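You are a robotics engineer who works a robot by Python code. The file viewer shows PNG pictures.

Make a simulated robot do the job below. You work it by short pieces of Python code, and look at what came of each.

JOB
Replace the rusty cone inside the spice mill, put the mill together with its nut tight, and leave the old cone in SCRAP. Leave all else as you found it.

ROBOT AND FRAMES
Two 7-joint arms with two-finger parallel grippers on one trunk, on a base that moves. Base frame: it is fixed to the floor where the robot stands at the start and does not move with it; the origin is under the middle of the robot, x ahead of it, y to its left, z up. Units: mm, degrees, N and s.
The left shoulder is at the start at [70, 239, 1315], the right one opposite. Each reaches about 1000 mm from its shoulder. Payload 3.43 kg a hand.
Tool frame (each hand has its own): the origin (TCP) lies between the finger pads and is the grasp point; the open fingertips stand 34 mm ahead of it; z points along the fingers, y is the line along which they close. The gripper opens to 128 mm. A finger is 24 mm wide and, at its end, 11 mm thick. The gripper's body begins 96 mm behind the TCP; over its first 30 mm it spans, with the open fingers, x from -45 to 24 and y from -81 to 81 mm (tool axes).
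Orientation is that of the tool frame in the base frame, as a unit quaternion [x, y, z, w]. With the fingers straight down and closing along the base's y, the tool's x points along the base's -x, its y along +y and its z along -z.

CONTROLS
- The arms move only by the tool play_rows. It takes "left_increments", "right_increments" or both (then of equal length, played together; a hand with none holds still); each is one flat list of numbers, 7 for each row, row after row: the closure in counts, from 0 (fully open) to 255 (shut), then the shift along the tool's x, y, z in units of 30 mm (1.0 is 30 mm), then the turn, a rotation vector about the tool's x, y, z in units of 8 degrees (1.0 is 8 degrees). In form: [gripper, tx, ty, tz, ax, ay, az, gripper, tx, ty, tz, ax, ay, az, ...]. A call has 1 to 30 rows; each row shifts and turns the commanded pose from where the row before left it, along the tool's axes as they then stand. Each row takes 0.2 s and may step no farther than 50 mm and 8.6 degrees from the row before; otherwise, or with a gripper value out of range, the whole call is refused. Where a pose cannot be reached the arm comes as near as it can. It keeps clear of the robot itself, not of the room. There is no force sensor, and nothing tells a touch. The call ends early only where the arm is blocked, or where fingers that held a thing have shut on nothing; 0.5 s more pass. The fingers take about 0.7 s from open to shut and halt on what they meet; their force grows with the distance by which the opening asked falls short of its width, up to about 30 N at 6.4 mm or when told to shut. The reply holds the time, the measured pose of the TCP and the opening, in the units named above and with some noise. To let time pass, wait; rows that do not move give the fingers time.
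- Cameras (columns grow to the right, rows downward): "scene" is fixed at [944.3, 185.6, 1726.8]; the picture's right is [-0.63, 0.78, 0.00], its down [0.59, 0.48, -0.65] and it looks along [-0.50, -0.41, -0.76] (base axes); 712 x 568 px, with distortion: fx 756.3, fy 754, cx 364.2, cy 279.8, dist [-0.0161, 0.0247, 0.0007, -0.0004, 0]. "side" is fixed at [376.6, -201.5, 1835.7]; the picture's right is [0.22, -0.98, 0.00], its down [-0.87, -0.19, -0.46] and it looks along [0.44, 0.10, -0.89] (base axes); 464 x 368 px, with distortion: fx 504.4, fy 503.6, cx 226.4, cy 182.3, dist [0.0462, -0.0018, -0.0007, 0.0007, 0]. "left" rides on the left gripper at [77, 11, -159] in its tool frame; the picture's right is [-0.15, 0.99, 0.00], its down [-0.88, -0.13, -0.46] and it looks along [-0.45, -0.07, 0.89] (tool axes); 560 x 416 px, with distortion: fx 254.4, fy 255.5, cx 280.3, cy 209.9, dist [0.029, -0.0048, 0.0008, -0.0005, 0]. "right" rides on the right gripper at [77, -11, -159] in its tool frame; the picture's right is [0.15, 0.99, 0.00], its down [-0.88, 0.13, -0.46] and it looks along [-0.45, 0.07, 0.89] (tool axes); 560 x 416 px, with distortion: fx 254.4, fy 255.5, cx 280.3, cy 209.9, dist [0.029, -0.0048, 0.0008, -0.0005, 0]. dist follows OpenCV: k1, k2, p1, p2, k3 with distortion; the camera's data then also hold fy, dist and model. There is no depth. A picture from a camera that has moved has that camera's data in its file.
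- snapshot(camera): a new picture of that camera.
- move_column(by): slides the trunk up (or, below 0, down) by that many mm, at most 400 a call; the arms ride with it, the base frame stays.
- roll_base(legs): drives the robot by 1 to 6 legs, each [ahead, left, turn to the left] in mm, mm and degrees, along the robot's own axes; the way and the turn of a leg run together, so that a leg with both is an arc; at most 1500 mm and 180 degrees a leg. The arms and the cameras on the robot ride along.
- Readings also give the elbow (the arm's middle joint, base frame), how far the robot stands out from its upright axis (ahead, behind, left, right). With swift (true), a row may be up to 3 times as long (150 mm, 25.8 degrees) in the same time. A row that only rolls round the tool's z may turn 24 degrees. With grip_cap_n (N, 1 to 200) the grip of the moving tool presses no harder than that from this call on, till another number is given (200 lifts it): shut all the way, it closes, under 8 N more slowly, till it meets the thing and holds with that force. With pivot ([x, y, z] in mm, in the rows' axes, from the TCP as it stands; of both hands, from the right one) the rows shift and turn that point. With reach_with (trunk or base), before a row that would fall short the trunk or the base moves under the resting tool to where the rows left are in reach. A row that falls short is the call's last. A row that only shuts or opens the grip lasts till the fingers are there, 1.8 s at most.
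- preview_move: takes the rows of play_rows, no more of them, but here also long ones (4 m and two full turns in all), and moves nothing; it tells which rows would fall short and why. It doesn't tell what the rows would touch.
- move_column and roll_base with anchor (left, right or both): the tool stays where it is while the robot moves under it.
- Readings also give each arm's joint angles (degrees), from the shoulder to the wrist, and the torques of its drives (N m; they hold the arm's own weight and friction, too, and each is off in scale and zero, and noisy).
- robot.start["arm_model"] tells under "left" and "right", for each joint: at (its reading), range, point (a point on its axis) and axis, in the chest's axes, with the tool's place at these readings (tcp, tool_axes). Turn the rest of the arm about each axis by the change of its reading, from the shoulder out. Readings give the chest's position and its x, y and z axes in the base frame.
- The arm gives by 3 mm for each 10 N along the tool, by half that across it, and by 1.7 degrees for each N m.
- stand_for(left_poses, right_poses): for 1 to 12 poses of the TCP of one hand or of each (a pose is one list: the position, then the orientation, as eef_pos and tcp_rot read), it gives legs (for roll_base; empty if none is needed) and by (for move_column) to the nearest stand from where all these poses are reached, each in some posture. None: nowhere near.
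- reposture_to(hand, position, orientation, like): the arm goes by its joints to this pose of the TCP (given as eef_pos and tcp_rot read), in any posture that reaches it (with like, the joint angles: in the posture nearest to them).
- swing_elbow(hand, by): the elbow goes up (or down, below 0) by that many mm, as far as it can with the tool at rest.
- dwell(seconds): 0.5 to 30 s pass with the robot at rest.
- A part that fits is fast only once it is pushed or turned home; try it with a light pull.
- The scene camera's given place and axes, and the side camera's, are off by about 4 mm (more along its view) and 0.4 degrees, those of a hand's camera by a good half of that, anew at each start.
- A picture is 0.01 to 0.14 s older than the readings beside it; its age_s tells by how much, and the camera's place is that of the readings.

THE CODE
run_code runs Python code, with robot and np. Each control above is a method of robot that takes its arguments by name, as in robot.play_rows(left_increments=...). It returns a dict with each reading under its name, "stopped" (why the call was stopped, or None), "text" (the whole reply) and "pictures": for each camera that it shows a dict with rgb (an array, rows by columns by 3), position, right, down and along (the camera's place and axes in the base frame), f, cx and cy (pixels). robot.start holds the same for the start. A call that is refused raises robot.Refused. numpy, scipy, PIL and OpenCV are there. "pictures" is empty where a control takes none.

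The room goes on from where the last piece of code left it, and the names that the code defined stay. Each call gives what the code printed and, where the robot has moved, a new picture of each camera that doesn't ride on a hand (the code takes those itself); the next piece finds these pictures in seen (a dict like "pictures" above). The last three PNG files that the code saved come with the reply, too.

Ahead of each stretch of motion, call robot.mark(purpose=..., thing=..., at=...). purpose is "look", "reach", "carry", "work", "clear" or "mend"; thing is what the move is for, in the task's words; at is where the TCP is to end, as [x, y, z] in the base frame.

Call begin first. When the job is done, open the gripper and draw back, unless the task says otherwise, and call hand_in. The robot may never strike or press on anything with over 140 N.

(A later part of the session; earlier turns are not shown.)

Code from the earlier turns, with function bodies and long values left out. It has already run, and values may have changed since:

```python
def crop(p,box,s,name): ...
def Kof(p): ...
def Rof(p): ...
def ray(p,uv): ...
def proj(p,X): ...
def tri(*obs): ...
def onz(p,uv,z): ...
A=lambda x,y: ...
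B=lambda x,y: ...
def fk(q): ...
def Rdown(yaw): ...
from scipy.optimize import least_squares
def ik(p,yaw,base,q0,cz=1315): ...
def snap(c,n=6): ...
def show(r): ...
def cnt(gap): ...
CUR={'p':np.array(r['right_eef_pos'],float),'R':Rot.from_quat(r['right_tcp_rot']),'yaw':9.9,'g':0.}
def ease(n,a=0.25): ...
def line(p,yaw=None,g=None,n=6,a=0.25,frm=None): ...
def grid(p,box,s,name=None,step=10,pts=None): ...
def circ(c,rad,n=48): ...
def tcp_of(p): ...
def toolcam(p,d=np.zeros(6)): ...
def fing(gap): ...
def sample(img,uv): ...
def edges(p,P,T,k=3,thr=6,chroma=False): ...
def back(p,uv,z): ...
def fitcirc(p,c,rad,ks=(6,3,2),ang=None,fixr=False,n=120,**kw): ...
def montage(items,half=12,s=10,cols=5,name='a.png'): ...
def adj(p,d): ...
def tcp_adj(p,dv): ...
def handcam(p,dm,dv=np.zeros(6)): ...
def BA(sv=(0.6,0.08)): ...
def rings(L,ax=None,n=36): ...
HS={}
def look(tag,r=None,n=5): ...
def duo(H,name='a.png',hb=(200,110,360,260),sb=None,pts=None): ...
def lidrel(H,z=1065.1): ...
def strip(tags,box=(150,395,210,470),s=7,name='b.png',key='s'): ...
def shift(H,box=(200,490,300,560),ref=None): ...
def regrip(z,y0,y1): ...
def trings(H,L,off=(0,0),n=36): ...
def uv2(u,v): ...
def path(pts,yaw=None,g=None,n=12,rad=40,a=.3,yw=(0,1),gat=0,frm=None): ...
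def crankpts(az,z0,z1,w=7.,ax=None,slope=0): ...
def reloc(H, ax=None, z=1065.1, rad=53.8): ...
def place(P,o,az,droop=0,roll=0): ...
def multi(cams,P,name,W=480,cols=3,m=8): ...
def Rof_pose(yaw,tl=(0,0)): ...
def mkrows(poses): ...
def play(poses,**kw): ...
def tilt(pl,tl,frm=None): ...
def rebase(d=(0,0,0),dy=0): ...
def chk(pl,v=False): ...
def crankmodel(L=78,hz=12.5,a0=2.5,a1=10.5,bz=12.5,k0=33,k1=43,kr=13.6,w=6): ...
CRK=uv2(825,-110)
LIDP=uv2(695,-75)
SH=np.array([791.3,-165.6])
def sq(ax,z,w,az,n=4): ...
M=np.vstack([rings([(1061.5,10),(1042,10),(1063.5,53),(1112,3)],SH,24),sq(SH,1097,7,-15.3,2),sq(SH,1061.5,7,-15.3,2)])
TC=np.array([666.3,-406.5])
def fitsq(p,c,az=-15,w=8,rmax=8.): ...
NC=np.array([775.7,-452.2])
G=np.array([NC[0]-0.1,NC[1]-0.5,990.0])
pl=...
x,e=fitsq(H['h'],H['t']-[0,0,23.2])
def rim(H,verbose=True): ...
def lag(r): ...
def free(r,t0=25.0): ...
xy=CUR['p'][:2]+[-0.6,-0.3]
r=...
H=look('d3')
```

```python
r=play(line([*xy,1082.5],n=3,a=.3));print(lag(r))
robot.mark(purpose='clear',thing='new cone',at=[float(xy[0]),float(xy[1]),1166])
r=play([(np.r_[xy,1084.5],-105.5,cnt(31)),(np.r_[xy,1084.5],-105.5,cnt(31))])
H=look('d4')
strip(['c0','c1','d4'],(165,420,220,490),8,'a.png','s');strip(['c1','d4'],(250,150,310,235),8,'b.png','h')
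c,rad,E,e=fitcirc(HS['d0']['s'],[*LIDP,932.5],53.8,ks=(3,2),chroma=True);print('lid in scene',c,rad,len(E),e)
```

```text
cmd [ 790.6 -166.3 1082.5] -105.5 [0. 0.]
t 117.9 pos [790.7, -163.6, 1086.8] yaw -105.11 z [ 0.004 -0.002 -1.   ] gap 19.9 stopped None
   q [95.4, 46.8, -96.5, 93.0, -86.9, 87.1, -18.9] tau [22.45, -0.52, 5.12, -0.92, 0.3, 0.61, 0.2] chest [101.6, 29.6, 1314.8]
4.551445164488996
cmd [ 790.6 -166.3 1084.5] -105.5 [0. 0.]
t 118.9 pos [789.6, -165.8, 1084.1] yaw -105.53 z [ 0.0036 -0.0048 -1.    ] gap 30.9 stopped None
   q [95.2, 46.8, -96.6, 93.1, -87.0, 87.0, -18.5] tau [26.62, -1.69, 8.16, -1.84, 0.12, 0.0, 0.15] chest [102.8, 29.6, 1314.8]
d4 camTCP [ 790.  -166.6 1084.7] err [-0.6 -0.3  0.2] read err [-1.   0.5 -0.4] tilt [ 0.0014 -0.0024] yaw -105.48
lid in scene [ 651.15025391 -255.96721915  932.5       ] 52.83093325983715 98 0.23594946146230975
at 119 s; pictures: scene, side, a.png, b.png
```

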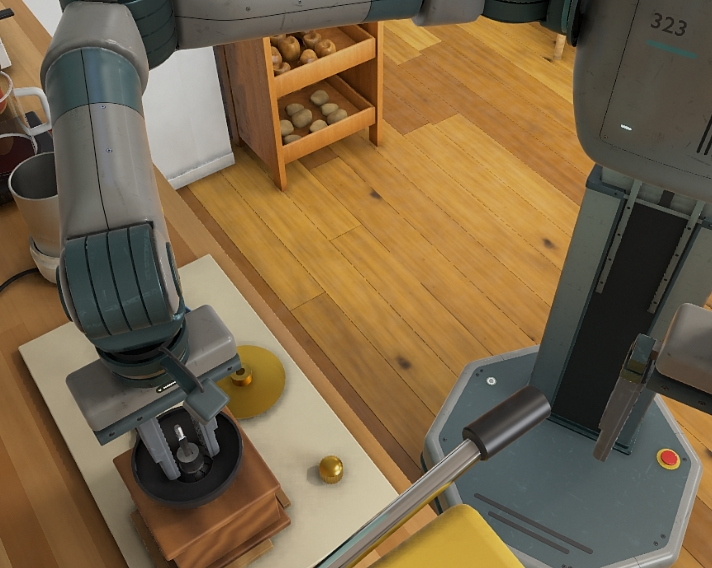

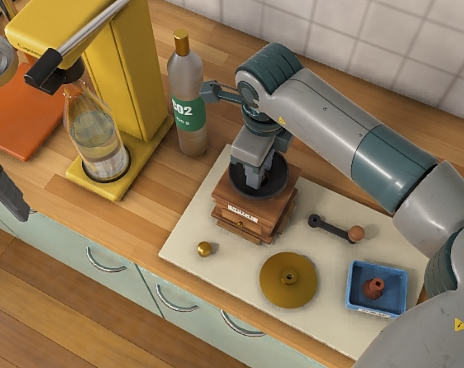

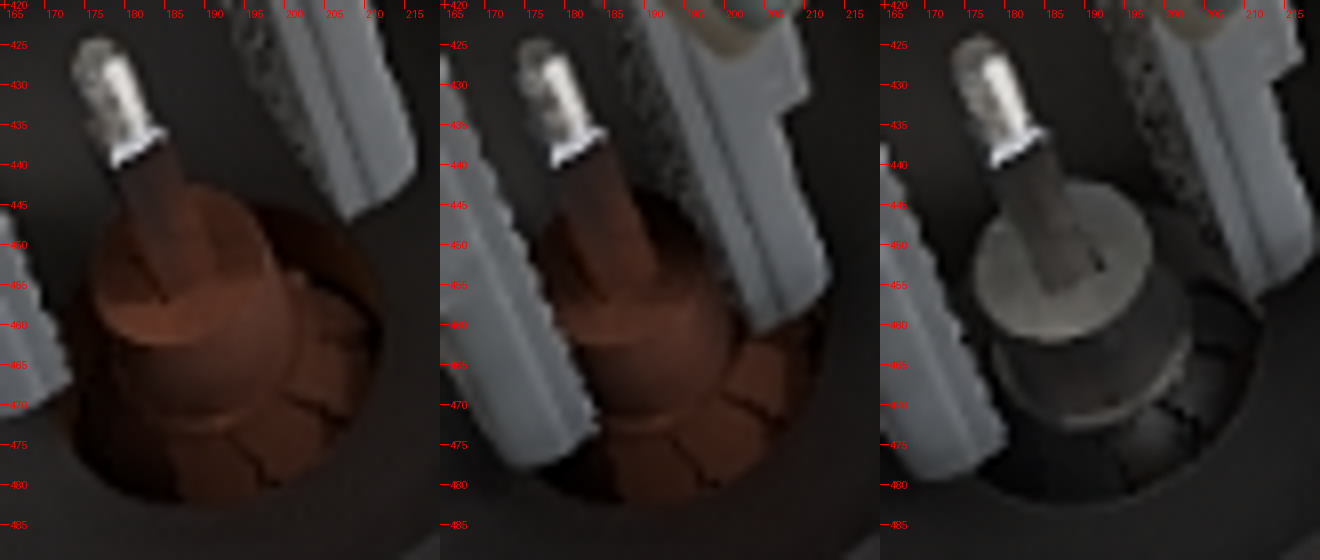

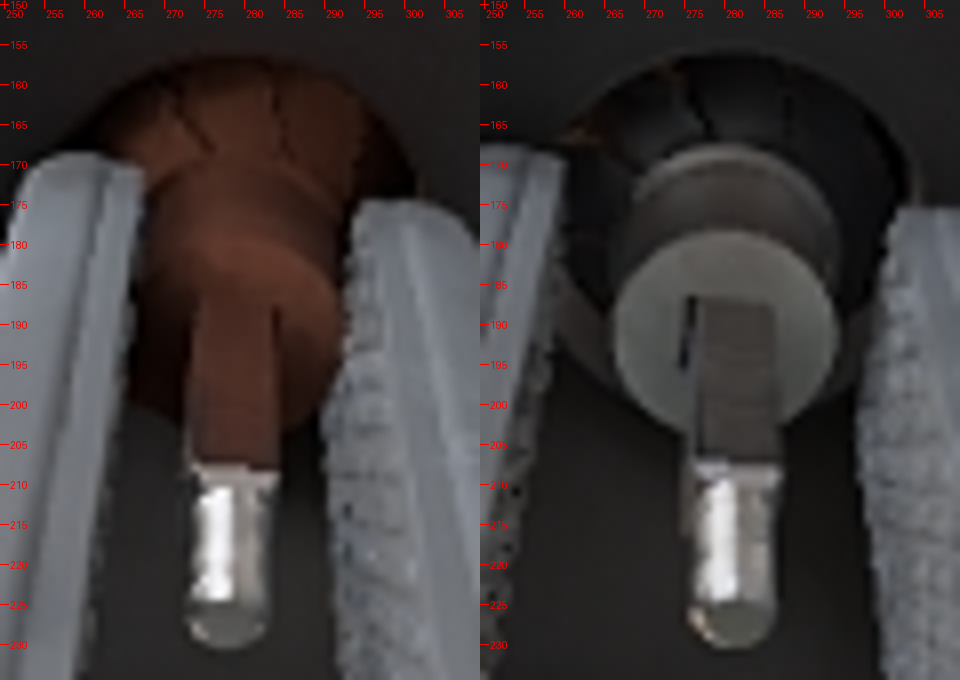

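```python
LP=np.array([650.8,-255.8])
robot.mark(purpose='reach',thing='lid of the spice mill',at=[float(LP[0]),float(LP[1]),976])
pl=path([[*xy,1176],[*LP,1165],[*LP,996]],g=cnt(38),n=15,rad=[25,85],gat=.25);chk(pl)
r=play(pl)
H=look('e0')
c,rad,E,e=fitcirc(H['h'],[*LP,932.5],53.8,ks=(4,2),chroma=True);o=H['h']['position'];print(c,rad,len(E),e,'rel',c-H['t'],'scaled',o+(c-o)*53.8/rad-H['t'])
duo(H,'a.png',hb=(180,90,380,270),pts=rings([(954,12.3),(932.5,rad)],c[:2]))
strip(['l3','e0'],(165,420,220,490),10,'b.png','s')
```

```text
15 rows; max step 36.7 0.0
cmd [ 650.8 -255.8  996. ] -105.5 [0. 0.]
t 122.3 pos [650.8, -256.3, 996.4] yaw -105.53 z [ 0.0024 -0.0032 -1.    ] gap 38.0 stopped None
   q [89.4, 66.7, -102.7, 119.4, -97.2, 78.6, -11.1] tau [18.79, -0.17, 7.25, -0.16, 0.01, -0.08, 0.2] chest [101.8, 28.3, 1313.5]
e0 camTCP [ 651.3 -258.1  995.9] err [ 0.5 -2.3 -0.1] read err [ 0.  -0.5  0.4] tilt [ 0.0018 -0.0022] yaw -105.49
[ 652.04938282 -255.60791215  932.5       ] 52.84028616043361 90 0.11239718973702635 rel [  0.71700191   2.48718508 -63.3540147 ] scaled [  0.55562884   1.15247168 -67.31249506]
at 122 s; pictures: scene, side, a.png, b.png
```

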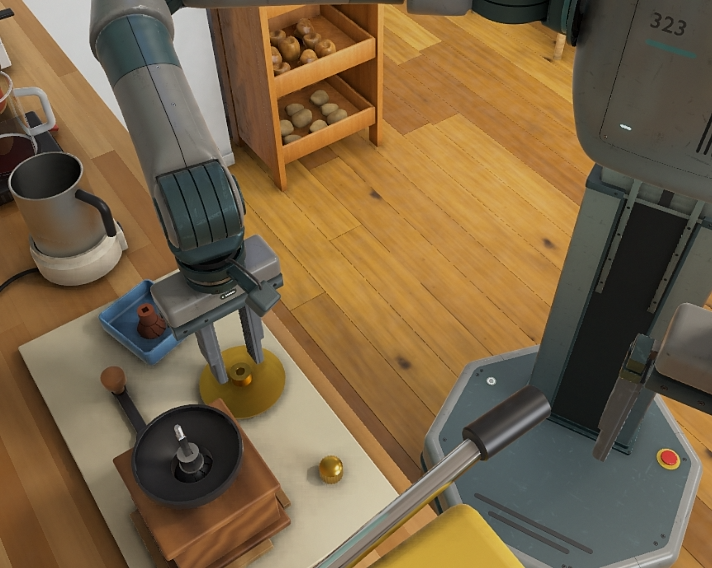

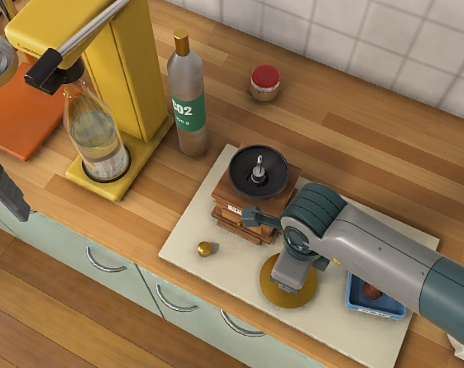

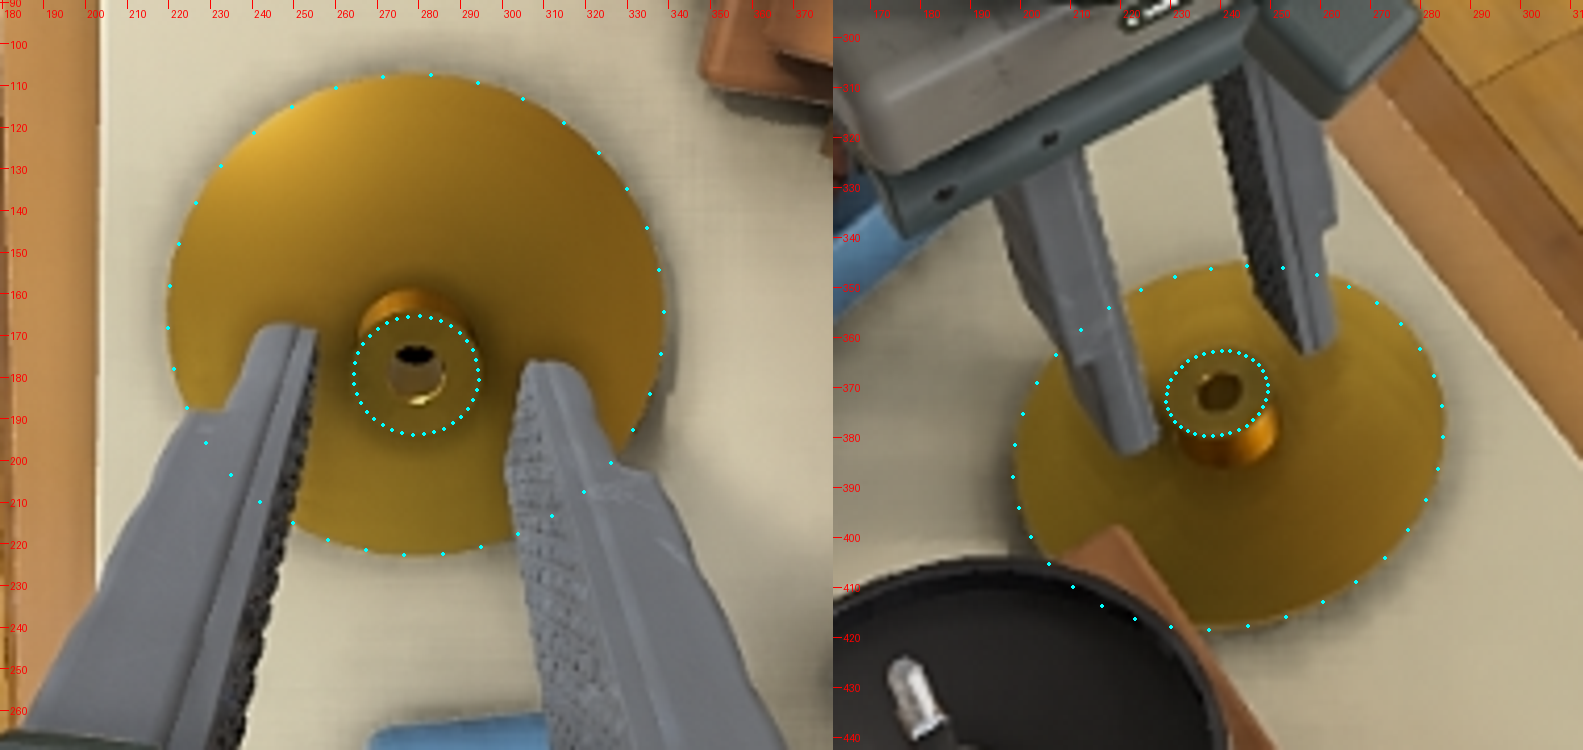

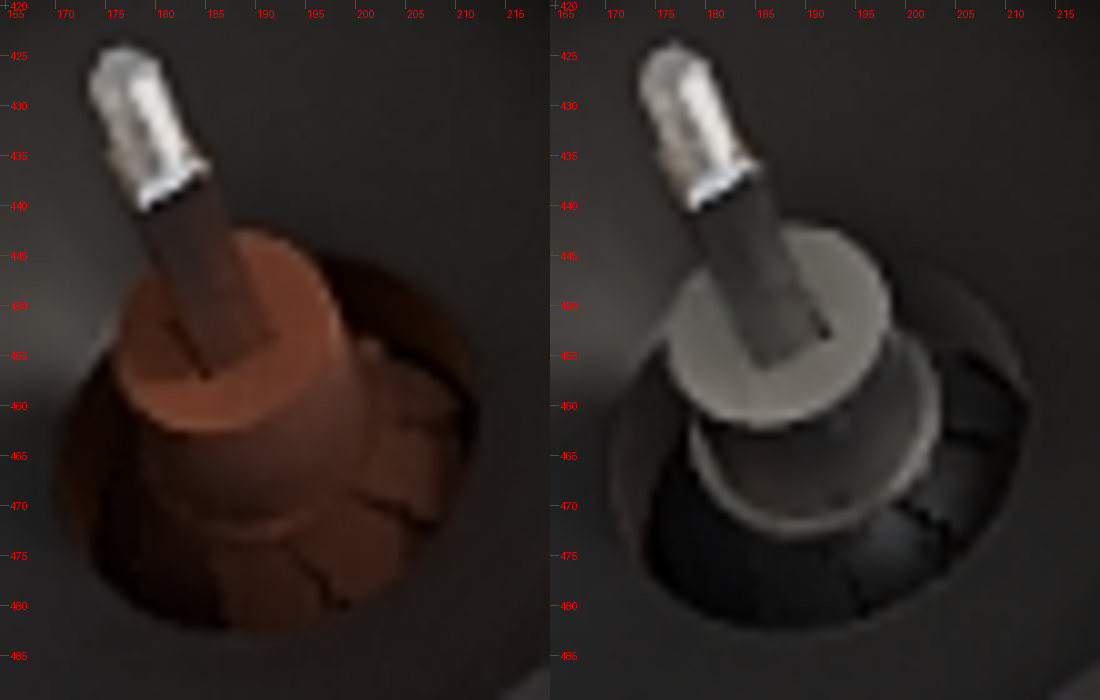

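```python
G=np.array([LP[0]+0.7,LP[1]+2.1,976.3])
r=play(line(G,n=4,a=.4)+[(G,-105.5,CUR['g']),(G,-105.5,255)])
def lidin(H,dz=43.6):
    c,rad,E,e=fitcirc(H['h'],H['t']-[0,0,dz],53,ks=(4,2));print('  lid in hand',(c-H['t']).round(2),round(rad,2),len(E),round(e,2))
H=look('e1');lidin(H);lidin(HS['l3'],42.7);lidin(HS['l2'],42.7)
robot.mark(purpose='carry',thing='lid of the spice mill',at=[791.2,-165.5,1108])
if 20<r['right_finger_gap']<27:
    pl=path([[G[0],G[1],1184],[791.3,-165.2,1184],[791.3,-165.2,1172]],n=15,rad=[60,11]);chk(pl,True)
    r=play(pl)
H=look('e2');lidin(H);duo(H,'a.png',hb=(180,90,380,270),sb=(90,350,270,530))
```

```text
cmd [ 651.5 -253.7  976.3] -105.5 [0. 0.]
t 124.0 pos [651.5, -253.7, 975.5] yaw -105.44 z [ 0.0024 -0.0032 -1.    ] gap 25.3 stopped None
   q [87.2, 66.0, -103.2, 118.6, -99.1, 76.7, -10.7] tau [19.23, 1.25, 7.81, 0.05, -0.02, -0.02, 0.11] chest [101.8, 28.4, 1313.5]
e1 camTCP [ 651.1 -254.4  977.2] err [-0.4 -0.7  0.9] read err [ 0.   0.  -0.8] tilt [ 0.0005 -0.0003] yaw -105.47
  lid in hand [ -0.02  -0.49 -43.6 ] 53.11 93 0.11
  lid in hand [  0.29  -0.21 -42.7 ] 53.41 97 0.15
  lid in hand [  0.25   0.08 -42.7 ] 53.42 94 0.19
15 rows; max step 34.0 0.0
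[ 652. -254.  980.] -106 255
[ 652. -254.  991.] -106 255
[ 652. -254. 1010.] -106 255
[ 652. -254. 1037.] -106 255
[ 652. -254. 1071.] -106 255
[ 652. -254. 1105.] -106 255
[ 652. -253. 1138.] -106 255
[ 664. -246. 1169.] -106 255
[ 690. -230. 1183.] -106 255
[ 718. -211. 1184.] -106 255
[ 747. -193. 1184.] -106 255
[ 769. -179. 1184.] -106 255
[ 785. -169. 1184.] -106 255
[ 791. -165. 1176.] -106 255
[ 791. -165. 1172.] -106 255
cmd [ 791.3 -165.2 1172. ] -105.5 [0. 0.]
t 127.4 pos [791.3, -164.5, 1172.2] yaw -105.37 z [-0.0004 -0.0028 -1.    ] gap 25.3 stopped None
   q [102.3, 45.9, -94.3, 91.2, -81.6, 94.4, -19.4] tau [27.28, -2.25, 8.33, -1.78, 0.05, -0.04, 0.22] chest [103.9, 28.2, 1313.6]
e2 camTCP [ 790.8 -164.8 1171.7] err [-0.5  0.4 -0.3] read err [0.  0.7 0.2] tilt [ 0.0005 -0.    ] yaw -105.44
  lid in hand [  0.02  -0.31 -43.6 ] 53.14 92 0.14
at 127 s; pictures: scene, side, a.png
```

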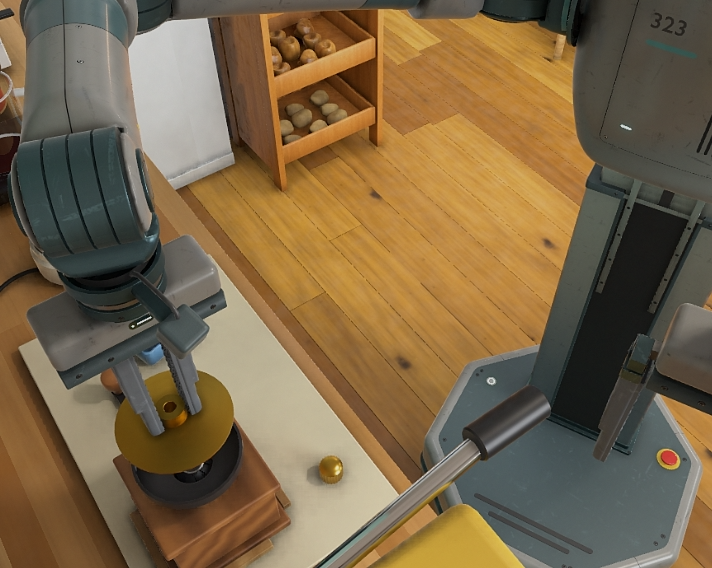

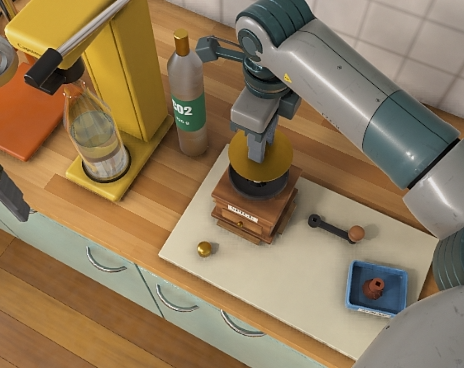

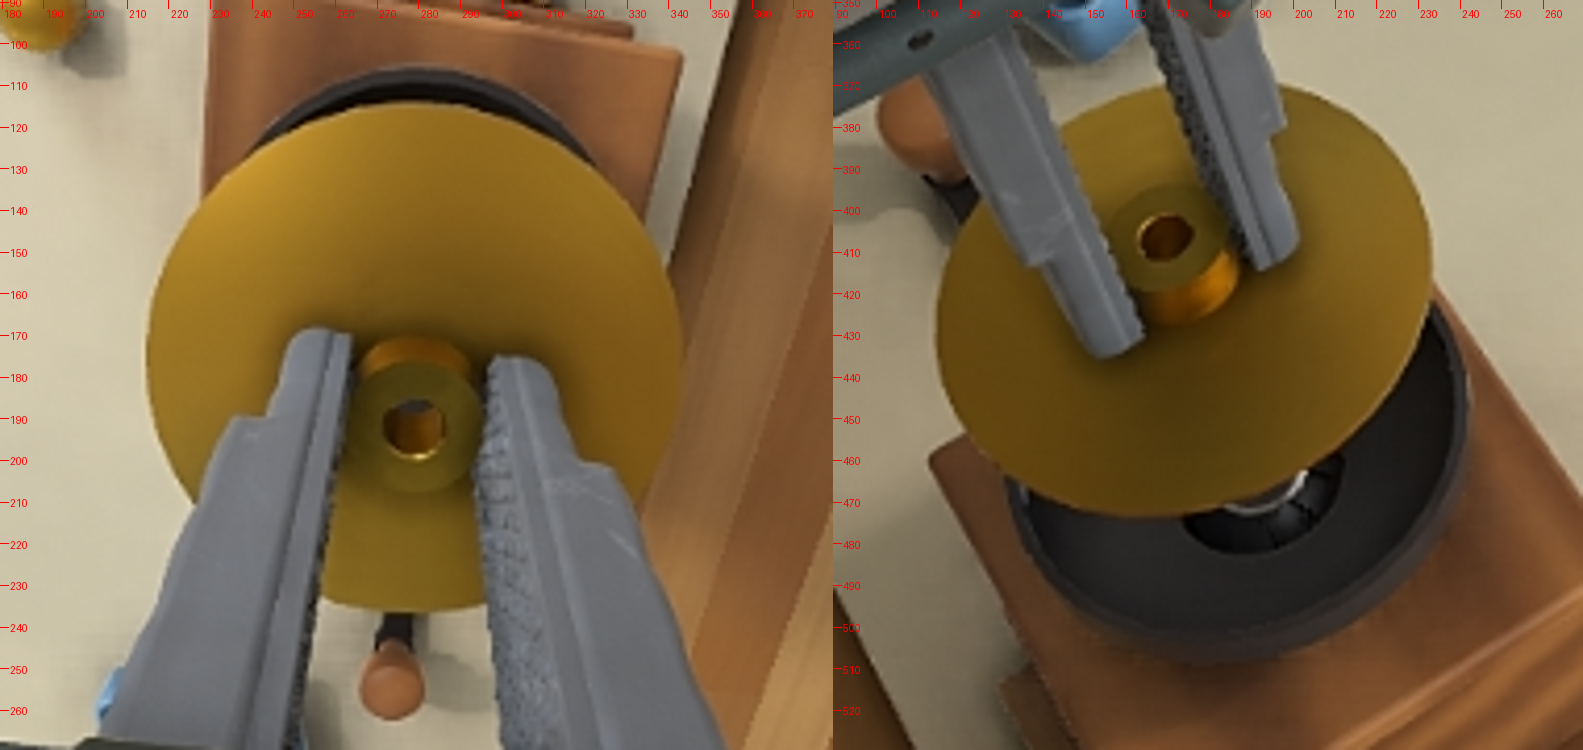

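```python
for k,z in[('l1',1065.1),('l2',1175.5-42.4),('e2',1172-43.4)]:
    c,rad,E,e=fitcirc(HS[k]['s'],[*SH,z],53.3,ks=(4,2),chroma=True);print(k,'scene',c.round(2),round(rad,2),len(E),round(e,2))
for k in('l3','e0'):
    c,rad,E,e=fitcirc(HS[k]['s'],[*SH,1064.3],53,ks=(2,1.5),ang=np.arange(170,335,2),fixr=True);print(k,'rim scene',c.round(2),len(E),round(e,2))
def boxfit(H,c=None,az=-15.3,hw=62.2,z=1021.):
    p=H['h'];x=np.array([*(SH if c is None else c),az])
    for k in(3,1.5):
        Es=[]
        for i in range(4):
            a=np.radians(x[2]+90*i);n=np.array([np.cos(a),np.sin(a),0]);t=np.array([-n[1],n[0],0]);ss=np.arange(-58,59,2.)
            E=edges(p,np.r_[x[:2],z]+hw*n+ss[:,None]*t,np.tile(t,(len(ss),1)),k,thr=25)
            if len(E):Es.append((i,back(p,E,z)[:,:2]))
        f=lambda x:np.concatenate([(X-x[:2])@[np.cos(np.radians(x[2]+90*i)),np.sin(np.radians(x[2]+90*i))]-hw for i,X in Es])
        s=least_squares(f,x,loss='cauchy',f_scale=.3);x=s.x
    return x.round(2),(x[:2]-H['t'][:2]).round(2),[(i,len(X)) for i,X in Es]
for k in('l2','c2','d2','e2'):print(k,boxfit(HS[k]))
```

```text
l1 scene [ 791.65 -165.3  1065.1 ] 53.82 74 0.25
l2 scene [ 791.84 -164.65 1133.1 ] 53.44 62 0.27
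e2 scene [ 790.84 -164.41 1128.6 ] 53.41 60 0.28
l3 rim scene [ 791.04 -166.22 1064.3 ] 74 0.15
e0 rim scene [ 791.  -166.3 1064.3] 74 0.14
l2 (array([ 791.61, -164.91,  -15.42]), array([-0.57,  1.96]), [(0, 22), (1, 58), (2, 30), (3, 9)])
c2 (array([ 791.98, -164.73,  -15.33]), array([0.23, 1.11]), [(0, 59), (1, 58), (2, 59), (3, 15)])
d2 (array([ 792.8 , -163.91,  -15.19]), array([-0.27,  1.61]), [(0, 59), (1, 57), (2, 59), (3, 13)])
e2 (array([ 791.35, -163.78,  -15.37]), array([0.57, 0.97]), [(0, 22), (1, 59), (2, 29), (3, 9)])
at 127 s; pictures: none, as the robot has not moved
```

```python
xy=CUR['p'][:2]+[0.2,-0.4]
r=play(line([*xy,1138],n=6,a=.35))
if free(r):
    r=play(line([*xy,1107.3],n=7,a=.4));print(lag(r))
H=look('e3');duo(H,'a.png',hb=(180,90,380,270),sb=(100,370,270,540));print(shift(H));lidin(H)
strip(['l1','e3'],(150,405,250,515),7,'b.png','s')
```

```text
cmd [ 791.5 -165.6 1138. ] -105.5 [0. 0.]
t 129.2 pos [790.7, -164.7, 1138.8] yaw -105.44 z [ 0.0008 -0.0044 -1.    ] gap 25.3 stopped None
   q [99.4, 46.4, -94.9, 92.2, -83.7, 91.6, -19.0] tau [27.21, -1.49, 8.6, -2.06, 0.0, 0.04, 0.13] chest [103.9, 28.3, 1313.6]
  lag 0.8
cmd [ 791.5 -165.6 1107.3] -105.5 [0. 0.]
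t 130.9 pos [793.1, -165.2, 1110.5] yaw -105.44 z [-0.0004 -0.0028 -1.    ] gap 25.3 stopped None
   q [96.9, 46.5, -95.4, 92.4, -85.5, 89.3, -19.0] tau [24.48, -2.0, 7.05, -1.7, 0.26, 0.05, 0.15] chest [103.4, 28.5, 1313.7]
3.0146594015338906
e3 camTCP [ 791.7 -164.7 1110.1] err [0.2 0.9 2.8] read err [1.6 0.4 3.2] tilt [0.     0.0009] yaw -105.5
(array([-0.41, -0.35], dtype=float32), 0.9)
  lid in hand [  0.02  -0.37 -43.6 ] 53.15 80 0.16
at 131 s; pictures: scene, side, a.png, b.png
```

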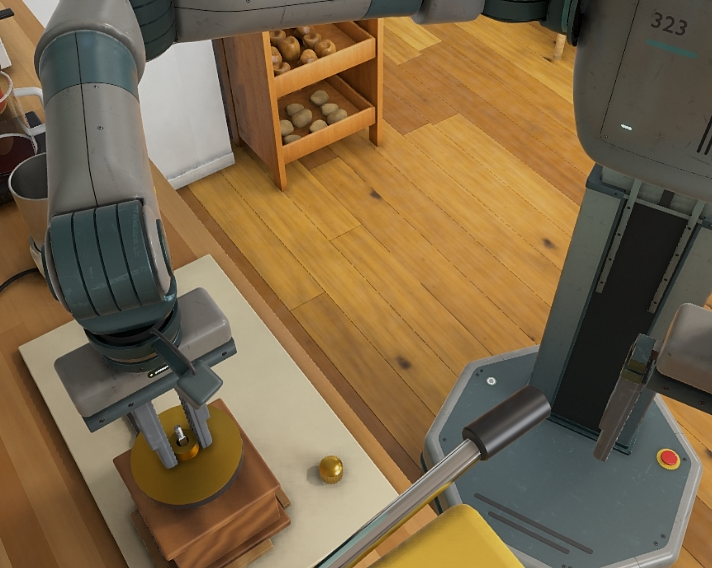

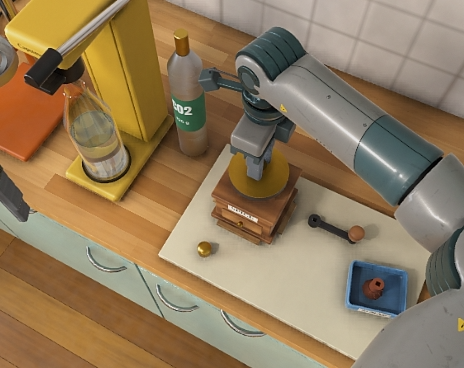

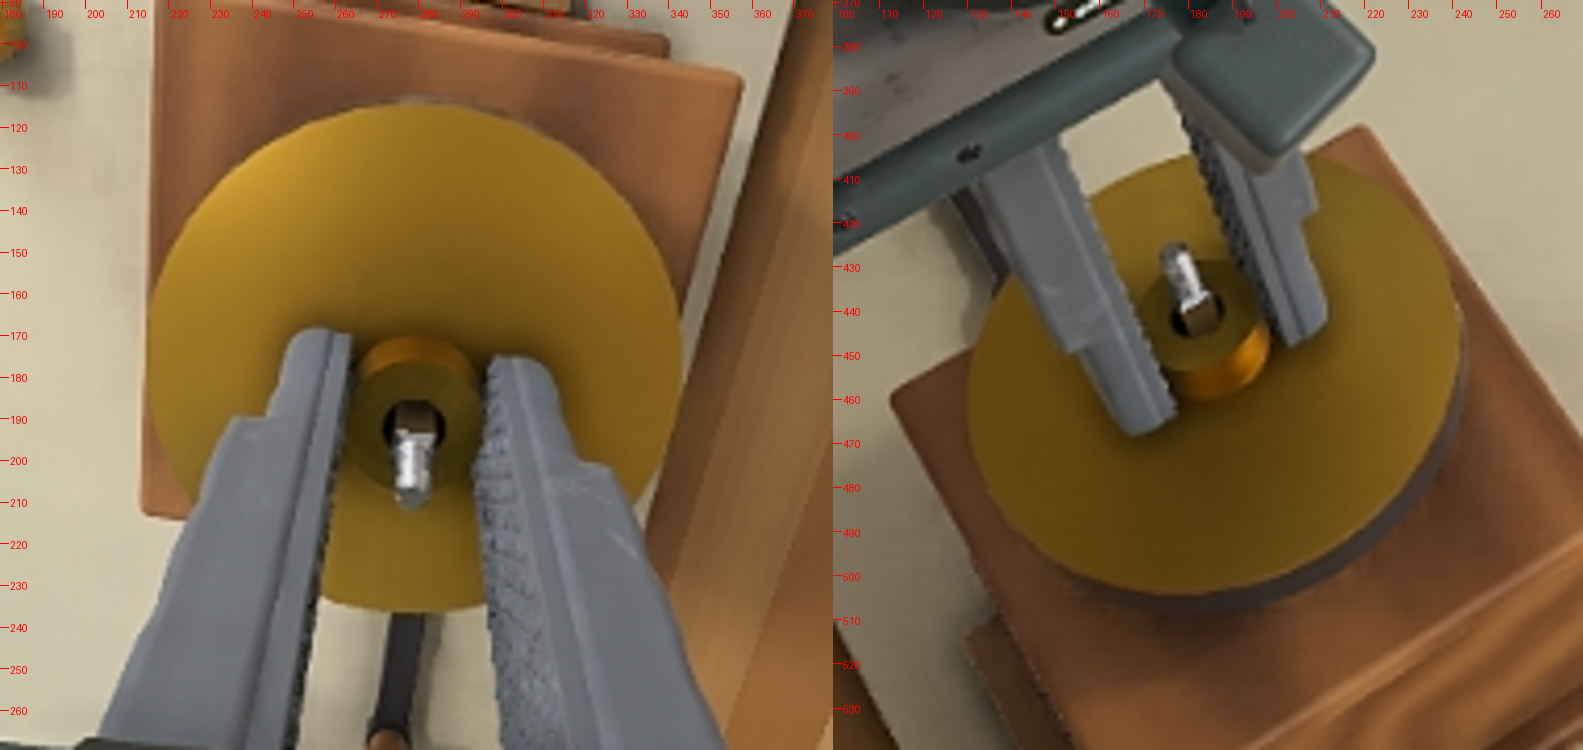

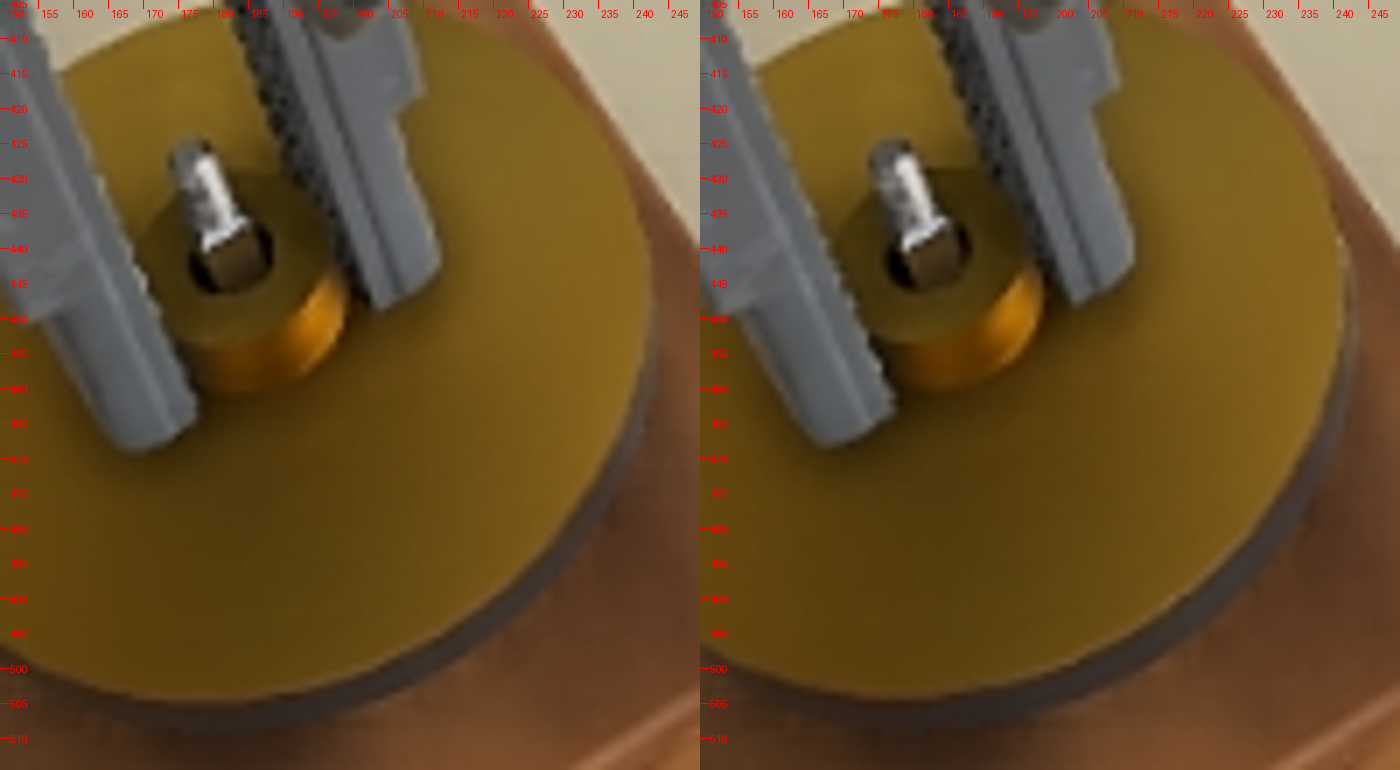

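```python
robot.mark(purpose='clear',thing='lid of the spice mill',at=[float(xy[0]),float(xy[1]),1110])
r=play([(np.r_[xy,1109.5],-105.5,cnt(36)),(np.r_[xy,1109.5],-105.5,cnt(36))])
robot.mark(purpose='reach',thing='crank of the spice mill',at=[float(CRK[0]),float(CRK[1]),962])
pl=path([[*xy,1174],[*CRK,1160],[*CRK,982]],n=15,rad=[22,80]);chk(pl)
r=play(pl)
H=look('f0')
def hubfit(H,z,c=None,key='h'):
    c=(H['t']+H['R']@[39.5,0,22])[:2] if c is None else c
    c,rad,E,e=fitcirc(H[key],[*c,z],12,ks=(2.5,1.2),ang=np.arange(-60,210,5),thr=4);print('  hub',c.round(2),round(rad,2),len(E),round(e,2),'rel',(c-H['t']).round(2));return c
for k in('k1','k2','k3','k4'):hubfit(HS[k],(HS[k]['t']+HS[k]['R']@[39.5,0,22.5])[2])
c=hubfit(H,938.8+H['t'][2]-982)
duo(H,'a.png',hb=(220,85,340,275),pts=circ(c,12,24))
strip(['k4','f0'],(150,405,250,515),7,'b.png','s')
```

```text
cmd [ 791.5 -165.6 1109.5] -105.5 [0. 0.]
t 131.8 pos [792.9, -165.7, 1110.3] yaw -105.44 z [-0.0004 -0.0028 -1.    ] gap 36.2 stopped None
   q [96.9, 46.6, -95.4, 92.5, -85.5, 89.4, -18.9] tau [27.5, -2.16, 8.04, -1.83, 0.1, -0.02, 0.13] chest [103.7, 28.4, 1313.6]
15 rows; max step 34.7 0.0
cmd [ 767.  -323.3  982. ] -105.5 [0. 0.]
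t 135.3 pos [767.7, -323.6, 982.4] yaw -105.37 z [-0.0016 -0.0012 -1.    ] gap 36.2 stopped None
   q [87.6, 62.4, -100.8, 93.4, -92.0, 77.1, -33.2] tau [22.19, 1.02, 7.87, -0.9, 0.02, -0.09, 0.17] chest [101.9, 27.8, 1312.2]
f0 camTCP [ 766.1 -323.9  982.3] err [-0.8 -0.7  0.3] read err [ 0.7 -0.3  0.4] tilt [-0.0016  0.0005] yaw -105.59
  hub [ 791.76 -166.88 1101.3 ] 11.91 51 0.12 rel [ 11.02  39.29 -19.11]
  hub [ 791.88 -165.54 1140.15] 11.91 54 0.05 rel [ 10.63  37.68 -22.4 ]
  hub [ 778.62 -286.26  941.52] 11.9 53 0.06 rel [ 10.57  37.67 -22.45]
  hub [ 778.26 -285.39  938.67] 11.87 52 0.09 rel [ 10.15  38.64 -22.54]
  hub [ 777.21 -285.15  939.07] 11.9 53 0.14 rel [ 11.06  38.79 -43.2 ]
at 135 s; pictures: scene, side, a.png, b.png
```

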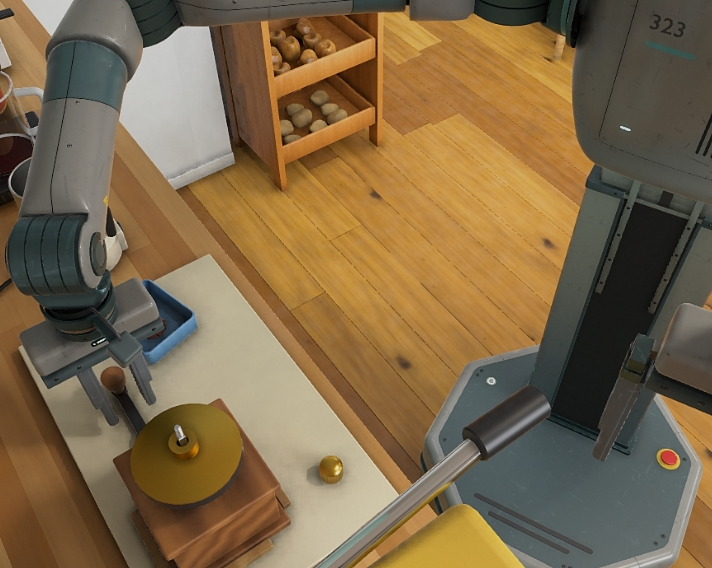

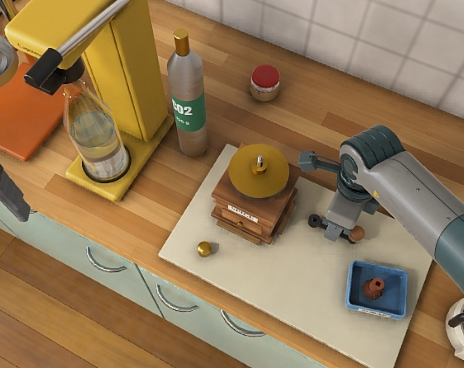

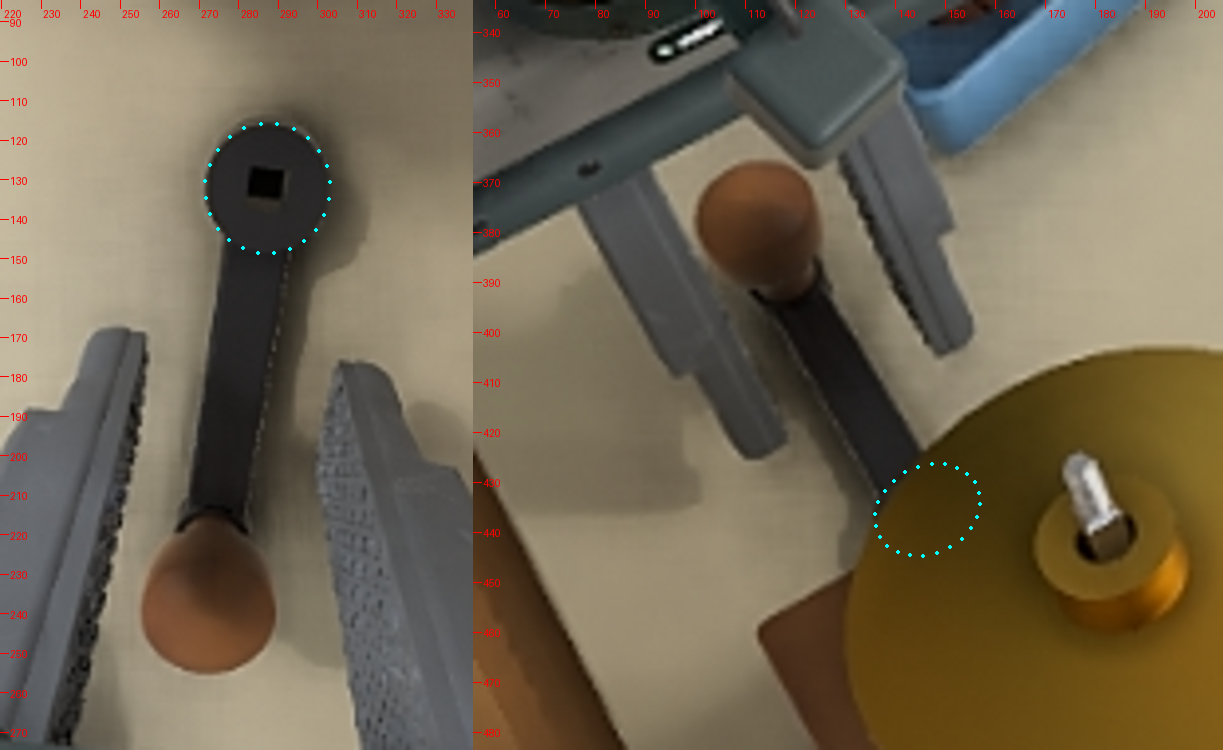

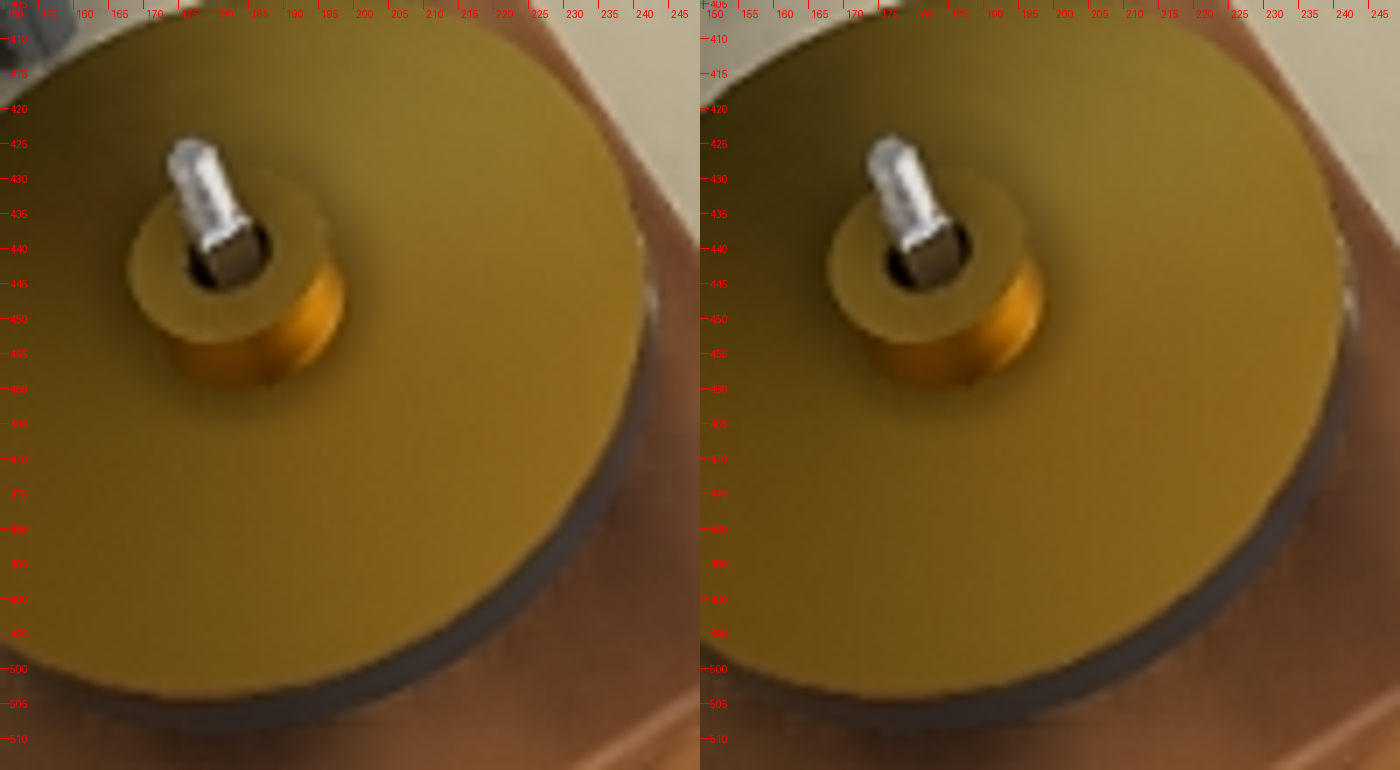

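```python
G=np.array([CRK[0]+0.5,CRK[1]+1.1,961.7])
r=play(line(G,n=4,a=.4)+[(G,-105.5,CUR['g']),(G,-105.5,255)])
H=look('f1');hubfit(H,H['t'][2]-22.8)
robot.mark(purpose='carry',thing='crank of the spice mill',at=[780.8,-203.3,1122])
if 11<r['right_finger_gap']<15:
    pl=path([[G[0],G[1],1166],[780.8,-203.3,1166],[780.8,-203.3,1155]],n=15,rad=[55,10]);chk(pl)
    r=play(pl)
H=look('f2');c=hubfit(H,H['t'][2]-22.8);print(boxfit(H),boxfit(HS['k2']));lidrel(H)
duo(H,'a.png',hb=(220,85,340,275))
for k,z in(('k2',1162.3-22.5),('f2',1155-22.8)):print(k,fitsq(HS[k]['s'],[*SH,z]))
strip(['k2','f2'],(260,105,315,165),12,'b.png','h')
```

```text
cmd [ 767.5 -322.2  961.7] -105.5 [0. 0.]
t 136.8 pos [768.0, -322.3, 961.4] yaw -105.53 z [-0.004  0.002 -1.   ] gap 13.3 stopped None
   q [85.6, 61.6, -101.0, 92.2, -92.8, 75.2, -33.3] tau [22.84, 0.85, 8.25, -0.99, 0.14, 0.03, 0.09] chest [101.9, 27.8, 1312.2]
f1 camTCP [ 767.2 -322.7  961.2] err [-0.3 -0.5 -0.5] read err [ 0.5 -0.1 -0.3] tilt [-0.0026  0.0003] yaw -105.45
  hub [ 777.27 -285.34  938.4 ] 11.85 54 0.08 rel [ 10.08  37.35 -22.8 ]
15 rows; max step 29.4 0.0
cmd [ 780.8 -203.3 1155. ] -105.5 [0. 0.]
t 140.3 pos [781.4, -203.3, 1154.7] yaw -105.53 z [-0.0012  0.0016 -1.    ] gap 13.3 stopped None
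   q [101.2, 50.9, -94.6, 94.0, -82.7, 93.5, -21.5] tau [26.11, -2.17, 8.3, -1.86, 0.04, -0.07, 0.14] chest [102.4, 28.4, 1315.1]
f2 camTCP [ 780.4 -203.8 1155.3] err [-0.4 -0.5  0.3] read err [ 0.6  0.  -0.3] tilt [-0.0023  0.0026] yaw -105.41
  hub [ 790.44 -166.41 1132.53] 11.82 54 0.06 rel [ 10.05  37.43 -22.8 ]
(array([ 790.39, -165.6 ,  -15.13]), array([10.01, 38.25]), [(0, 44), (1, 49), (2, 59), (3, 45)]) (array([ 791.77, -165.93,  -15.18]), array([10.52, 37.29]), [(0, 42), (1, 38), (2, 59), (3, 41)])
  lid [ 791.41 -166.14 1065.1 ] 54.06 69 0.22 rel [ 11.03  37.71 -90.23]
k2 (array([ 790.5 , -165.63,  -15.69,    7.54,    0.23]), np.float64(2.0))
f2 (array([ 791.04, -166.33,  -15.38,    7.44,    0.2 ]), np.float64(2.2))
at 140 s; pictures: scene, side, a.png, b.png
```

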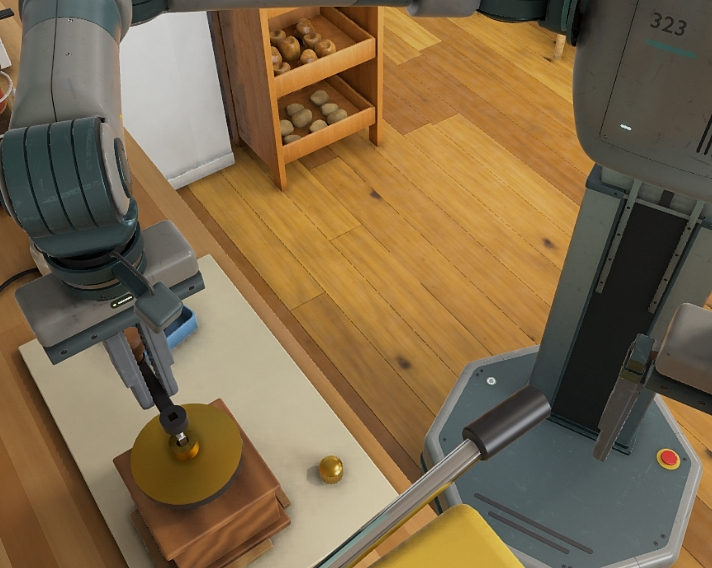

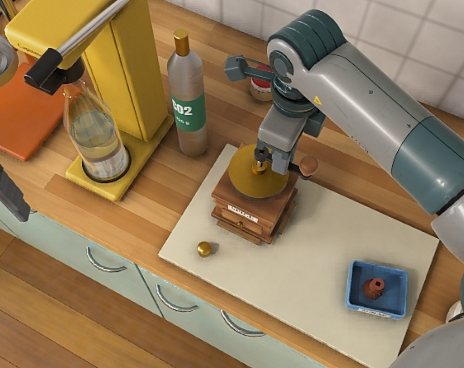

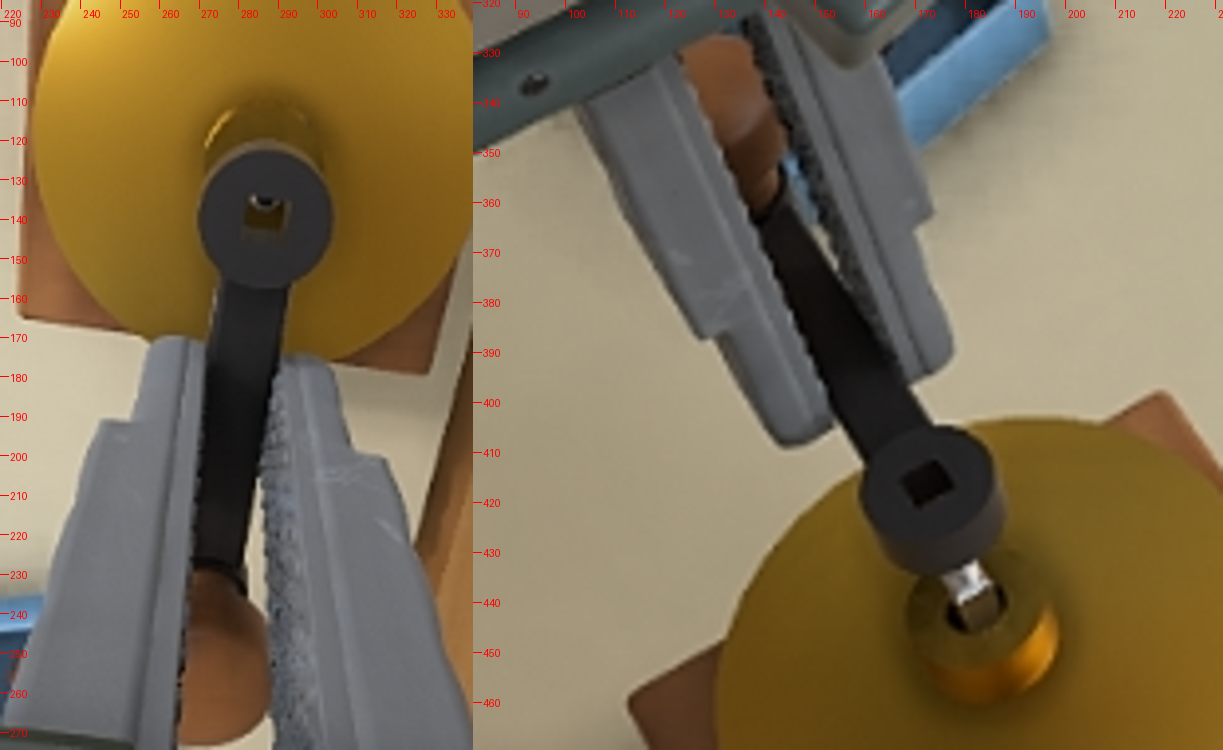

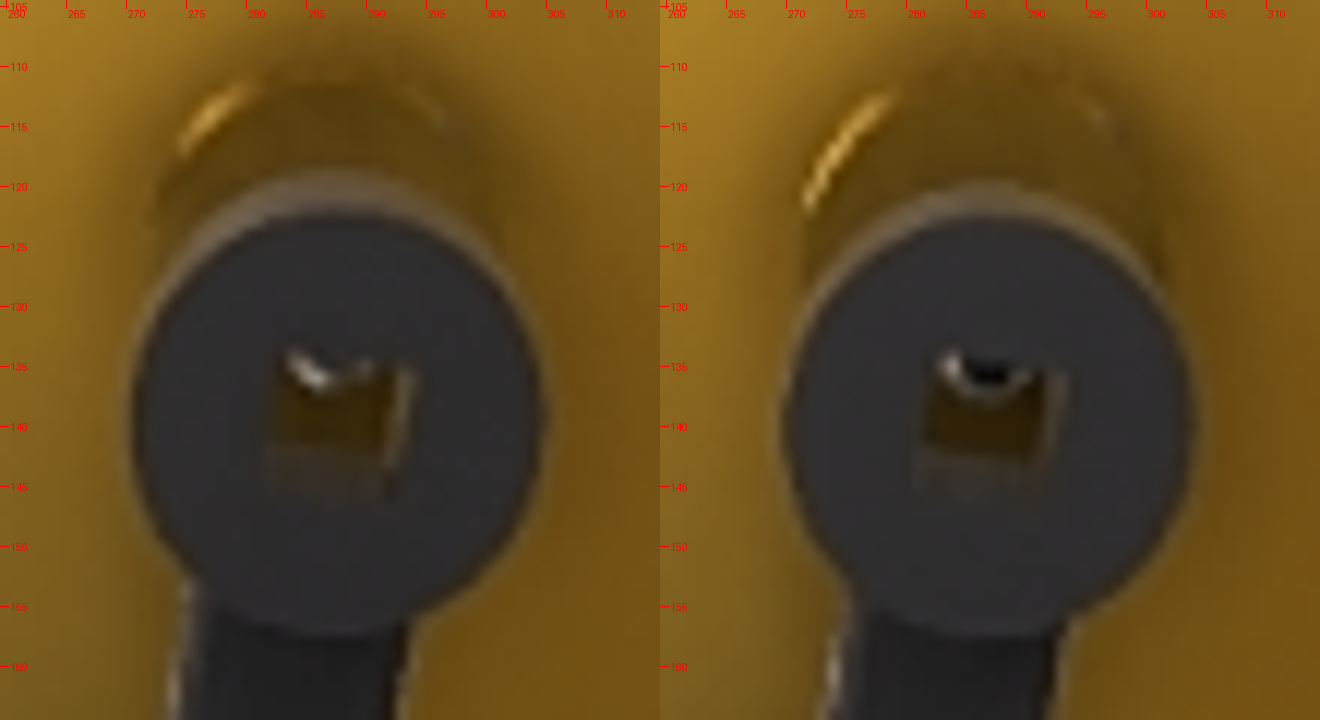

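```python
xy=CUR['p'][:2]+[0.3,0.45]
r=play([(np.r_[xy,z],-105.5,255) for z in(1153.5,1150.5,1147,1144,1142)])
if free(r,23.5):
    r=play(line([*xy,1127],n=5,a=.3))
    if free(r,23.5):
        r=play(line([*xy,1120.5],n=3,a=.3));print(lag(r))
H=look('f3');c=hubfit(H,H['t'][2]-22.8);print(shift(H))
duo(H,'a.png',hb=(220,85,340,275))
strip(['n0','k1','f3'])
```

```text
cmd [ 781.1 -202.9 1142. ] -105.5 [0. 0.]
t 141.6 pos [781.8, -202.8, 1141.5] yaw -105.53 z [-0.004  0.002 -1.   ] gap 13.3 stopped None
   q [100.0, 50.9, -94.9, 94.1, -83.5, 92.4, -21.5] tau [26.06, -1.75, 8.35, -1.6, -0.01, -0.07, 0.13] chest [102.4, 28.5, 1315.1]
  lag 0.3
cmd [ 781.1 -202.9 1127. ] -105.5 [0. 0.]
t 142.9 pos [782.0, -203.8, 1127.6] yaw -105.53 z [-0.004  0.002 -1.   ] gap 13.3 stopped None
   q [98.7, 51.2, -95.1, 94.6, -84.5, 91.2, -21.3] tau [25.54, -1.66, 8.08, -1.48, -0.15, 0.22, 0.17] chest [102.5, 28.8, 1315.1]
  lag 1.2
cmd [ 781.1 -202.9 1120.5] -105.5 [0. 0.]
t 143.7 pos [781.9, -202.8, 1123.6] yaw -105.53 z [ 0.002  0.004 -1.   ] gap 13.3 stopped None
   q [98.3, 51.3, -95.1, 94.7, -84.8, 90.6, -21.3] tau [22.35, -1.83, 6.67, -1.43, 0.19, 0.38, 0.17] chest [102.8, 28.5, 1313.7]
3.0164507357724233
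f3 camTCP [ 780.6 -204.1 1123.4] err [-0.5 -1.2  2.9] read err [0.8 0.1 3.1] tilt [0.0012 0.0059] yaw -105.51
  hub [ 790.92 -165.51 1100.63] 12.24 49 0.26 rel [ 10.33  38.58 -22.8 ]
(array([-0.38, -0.36], dtype=float32), 0.9)
at 144 s; pictures: scene, side, a.png, b.png
```

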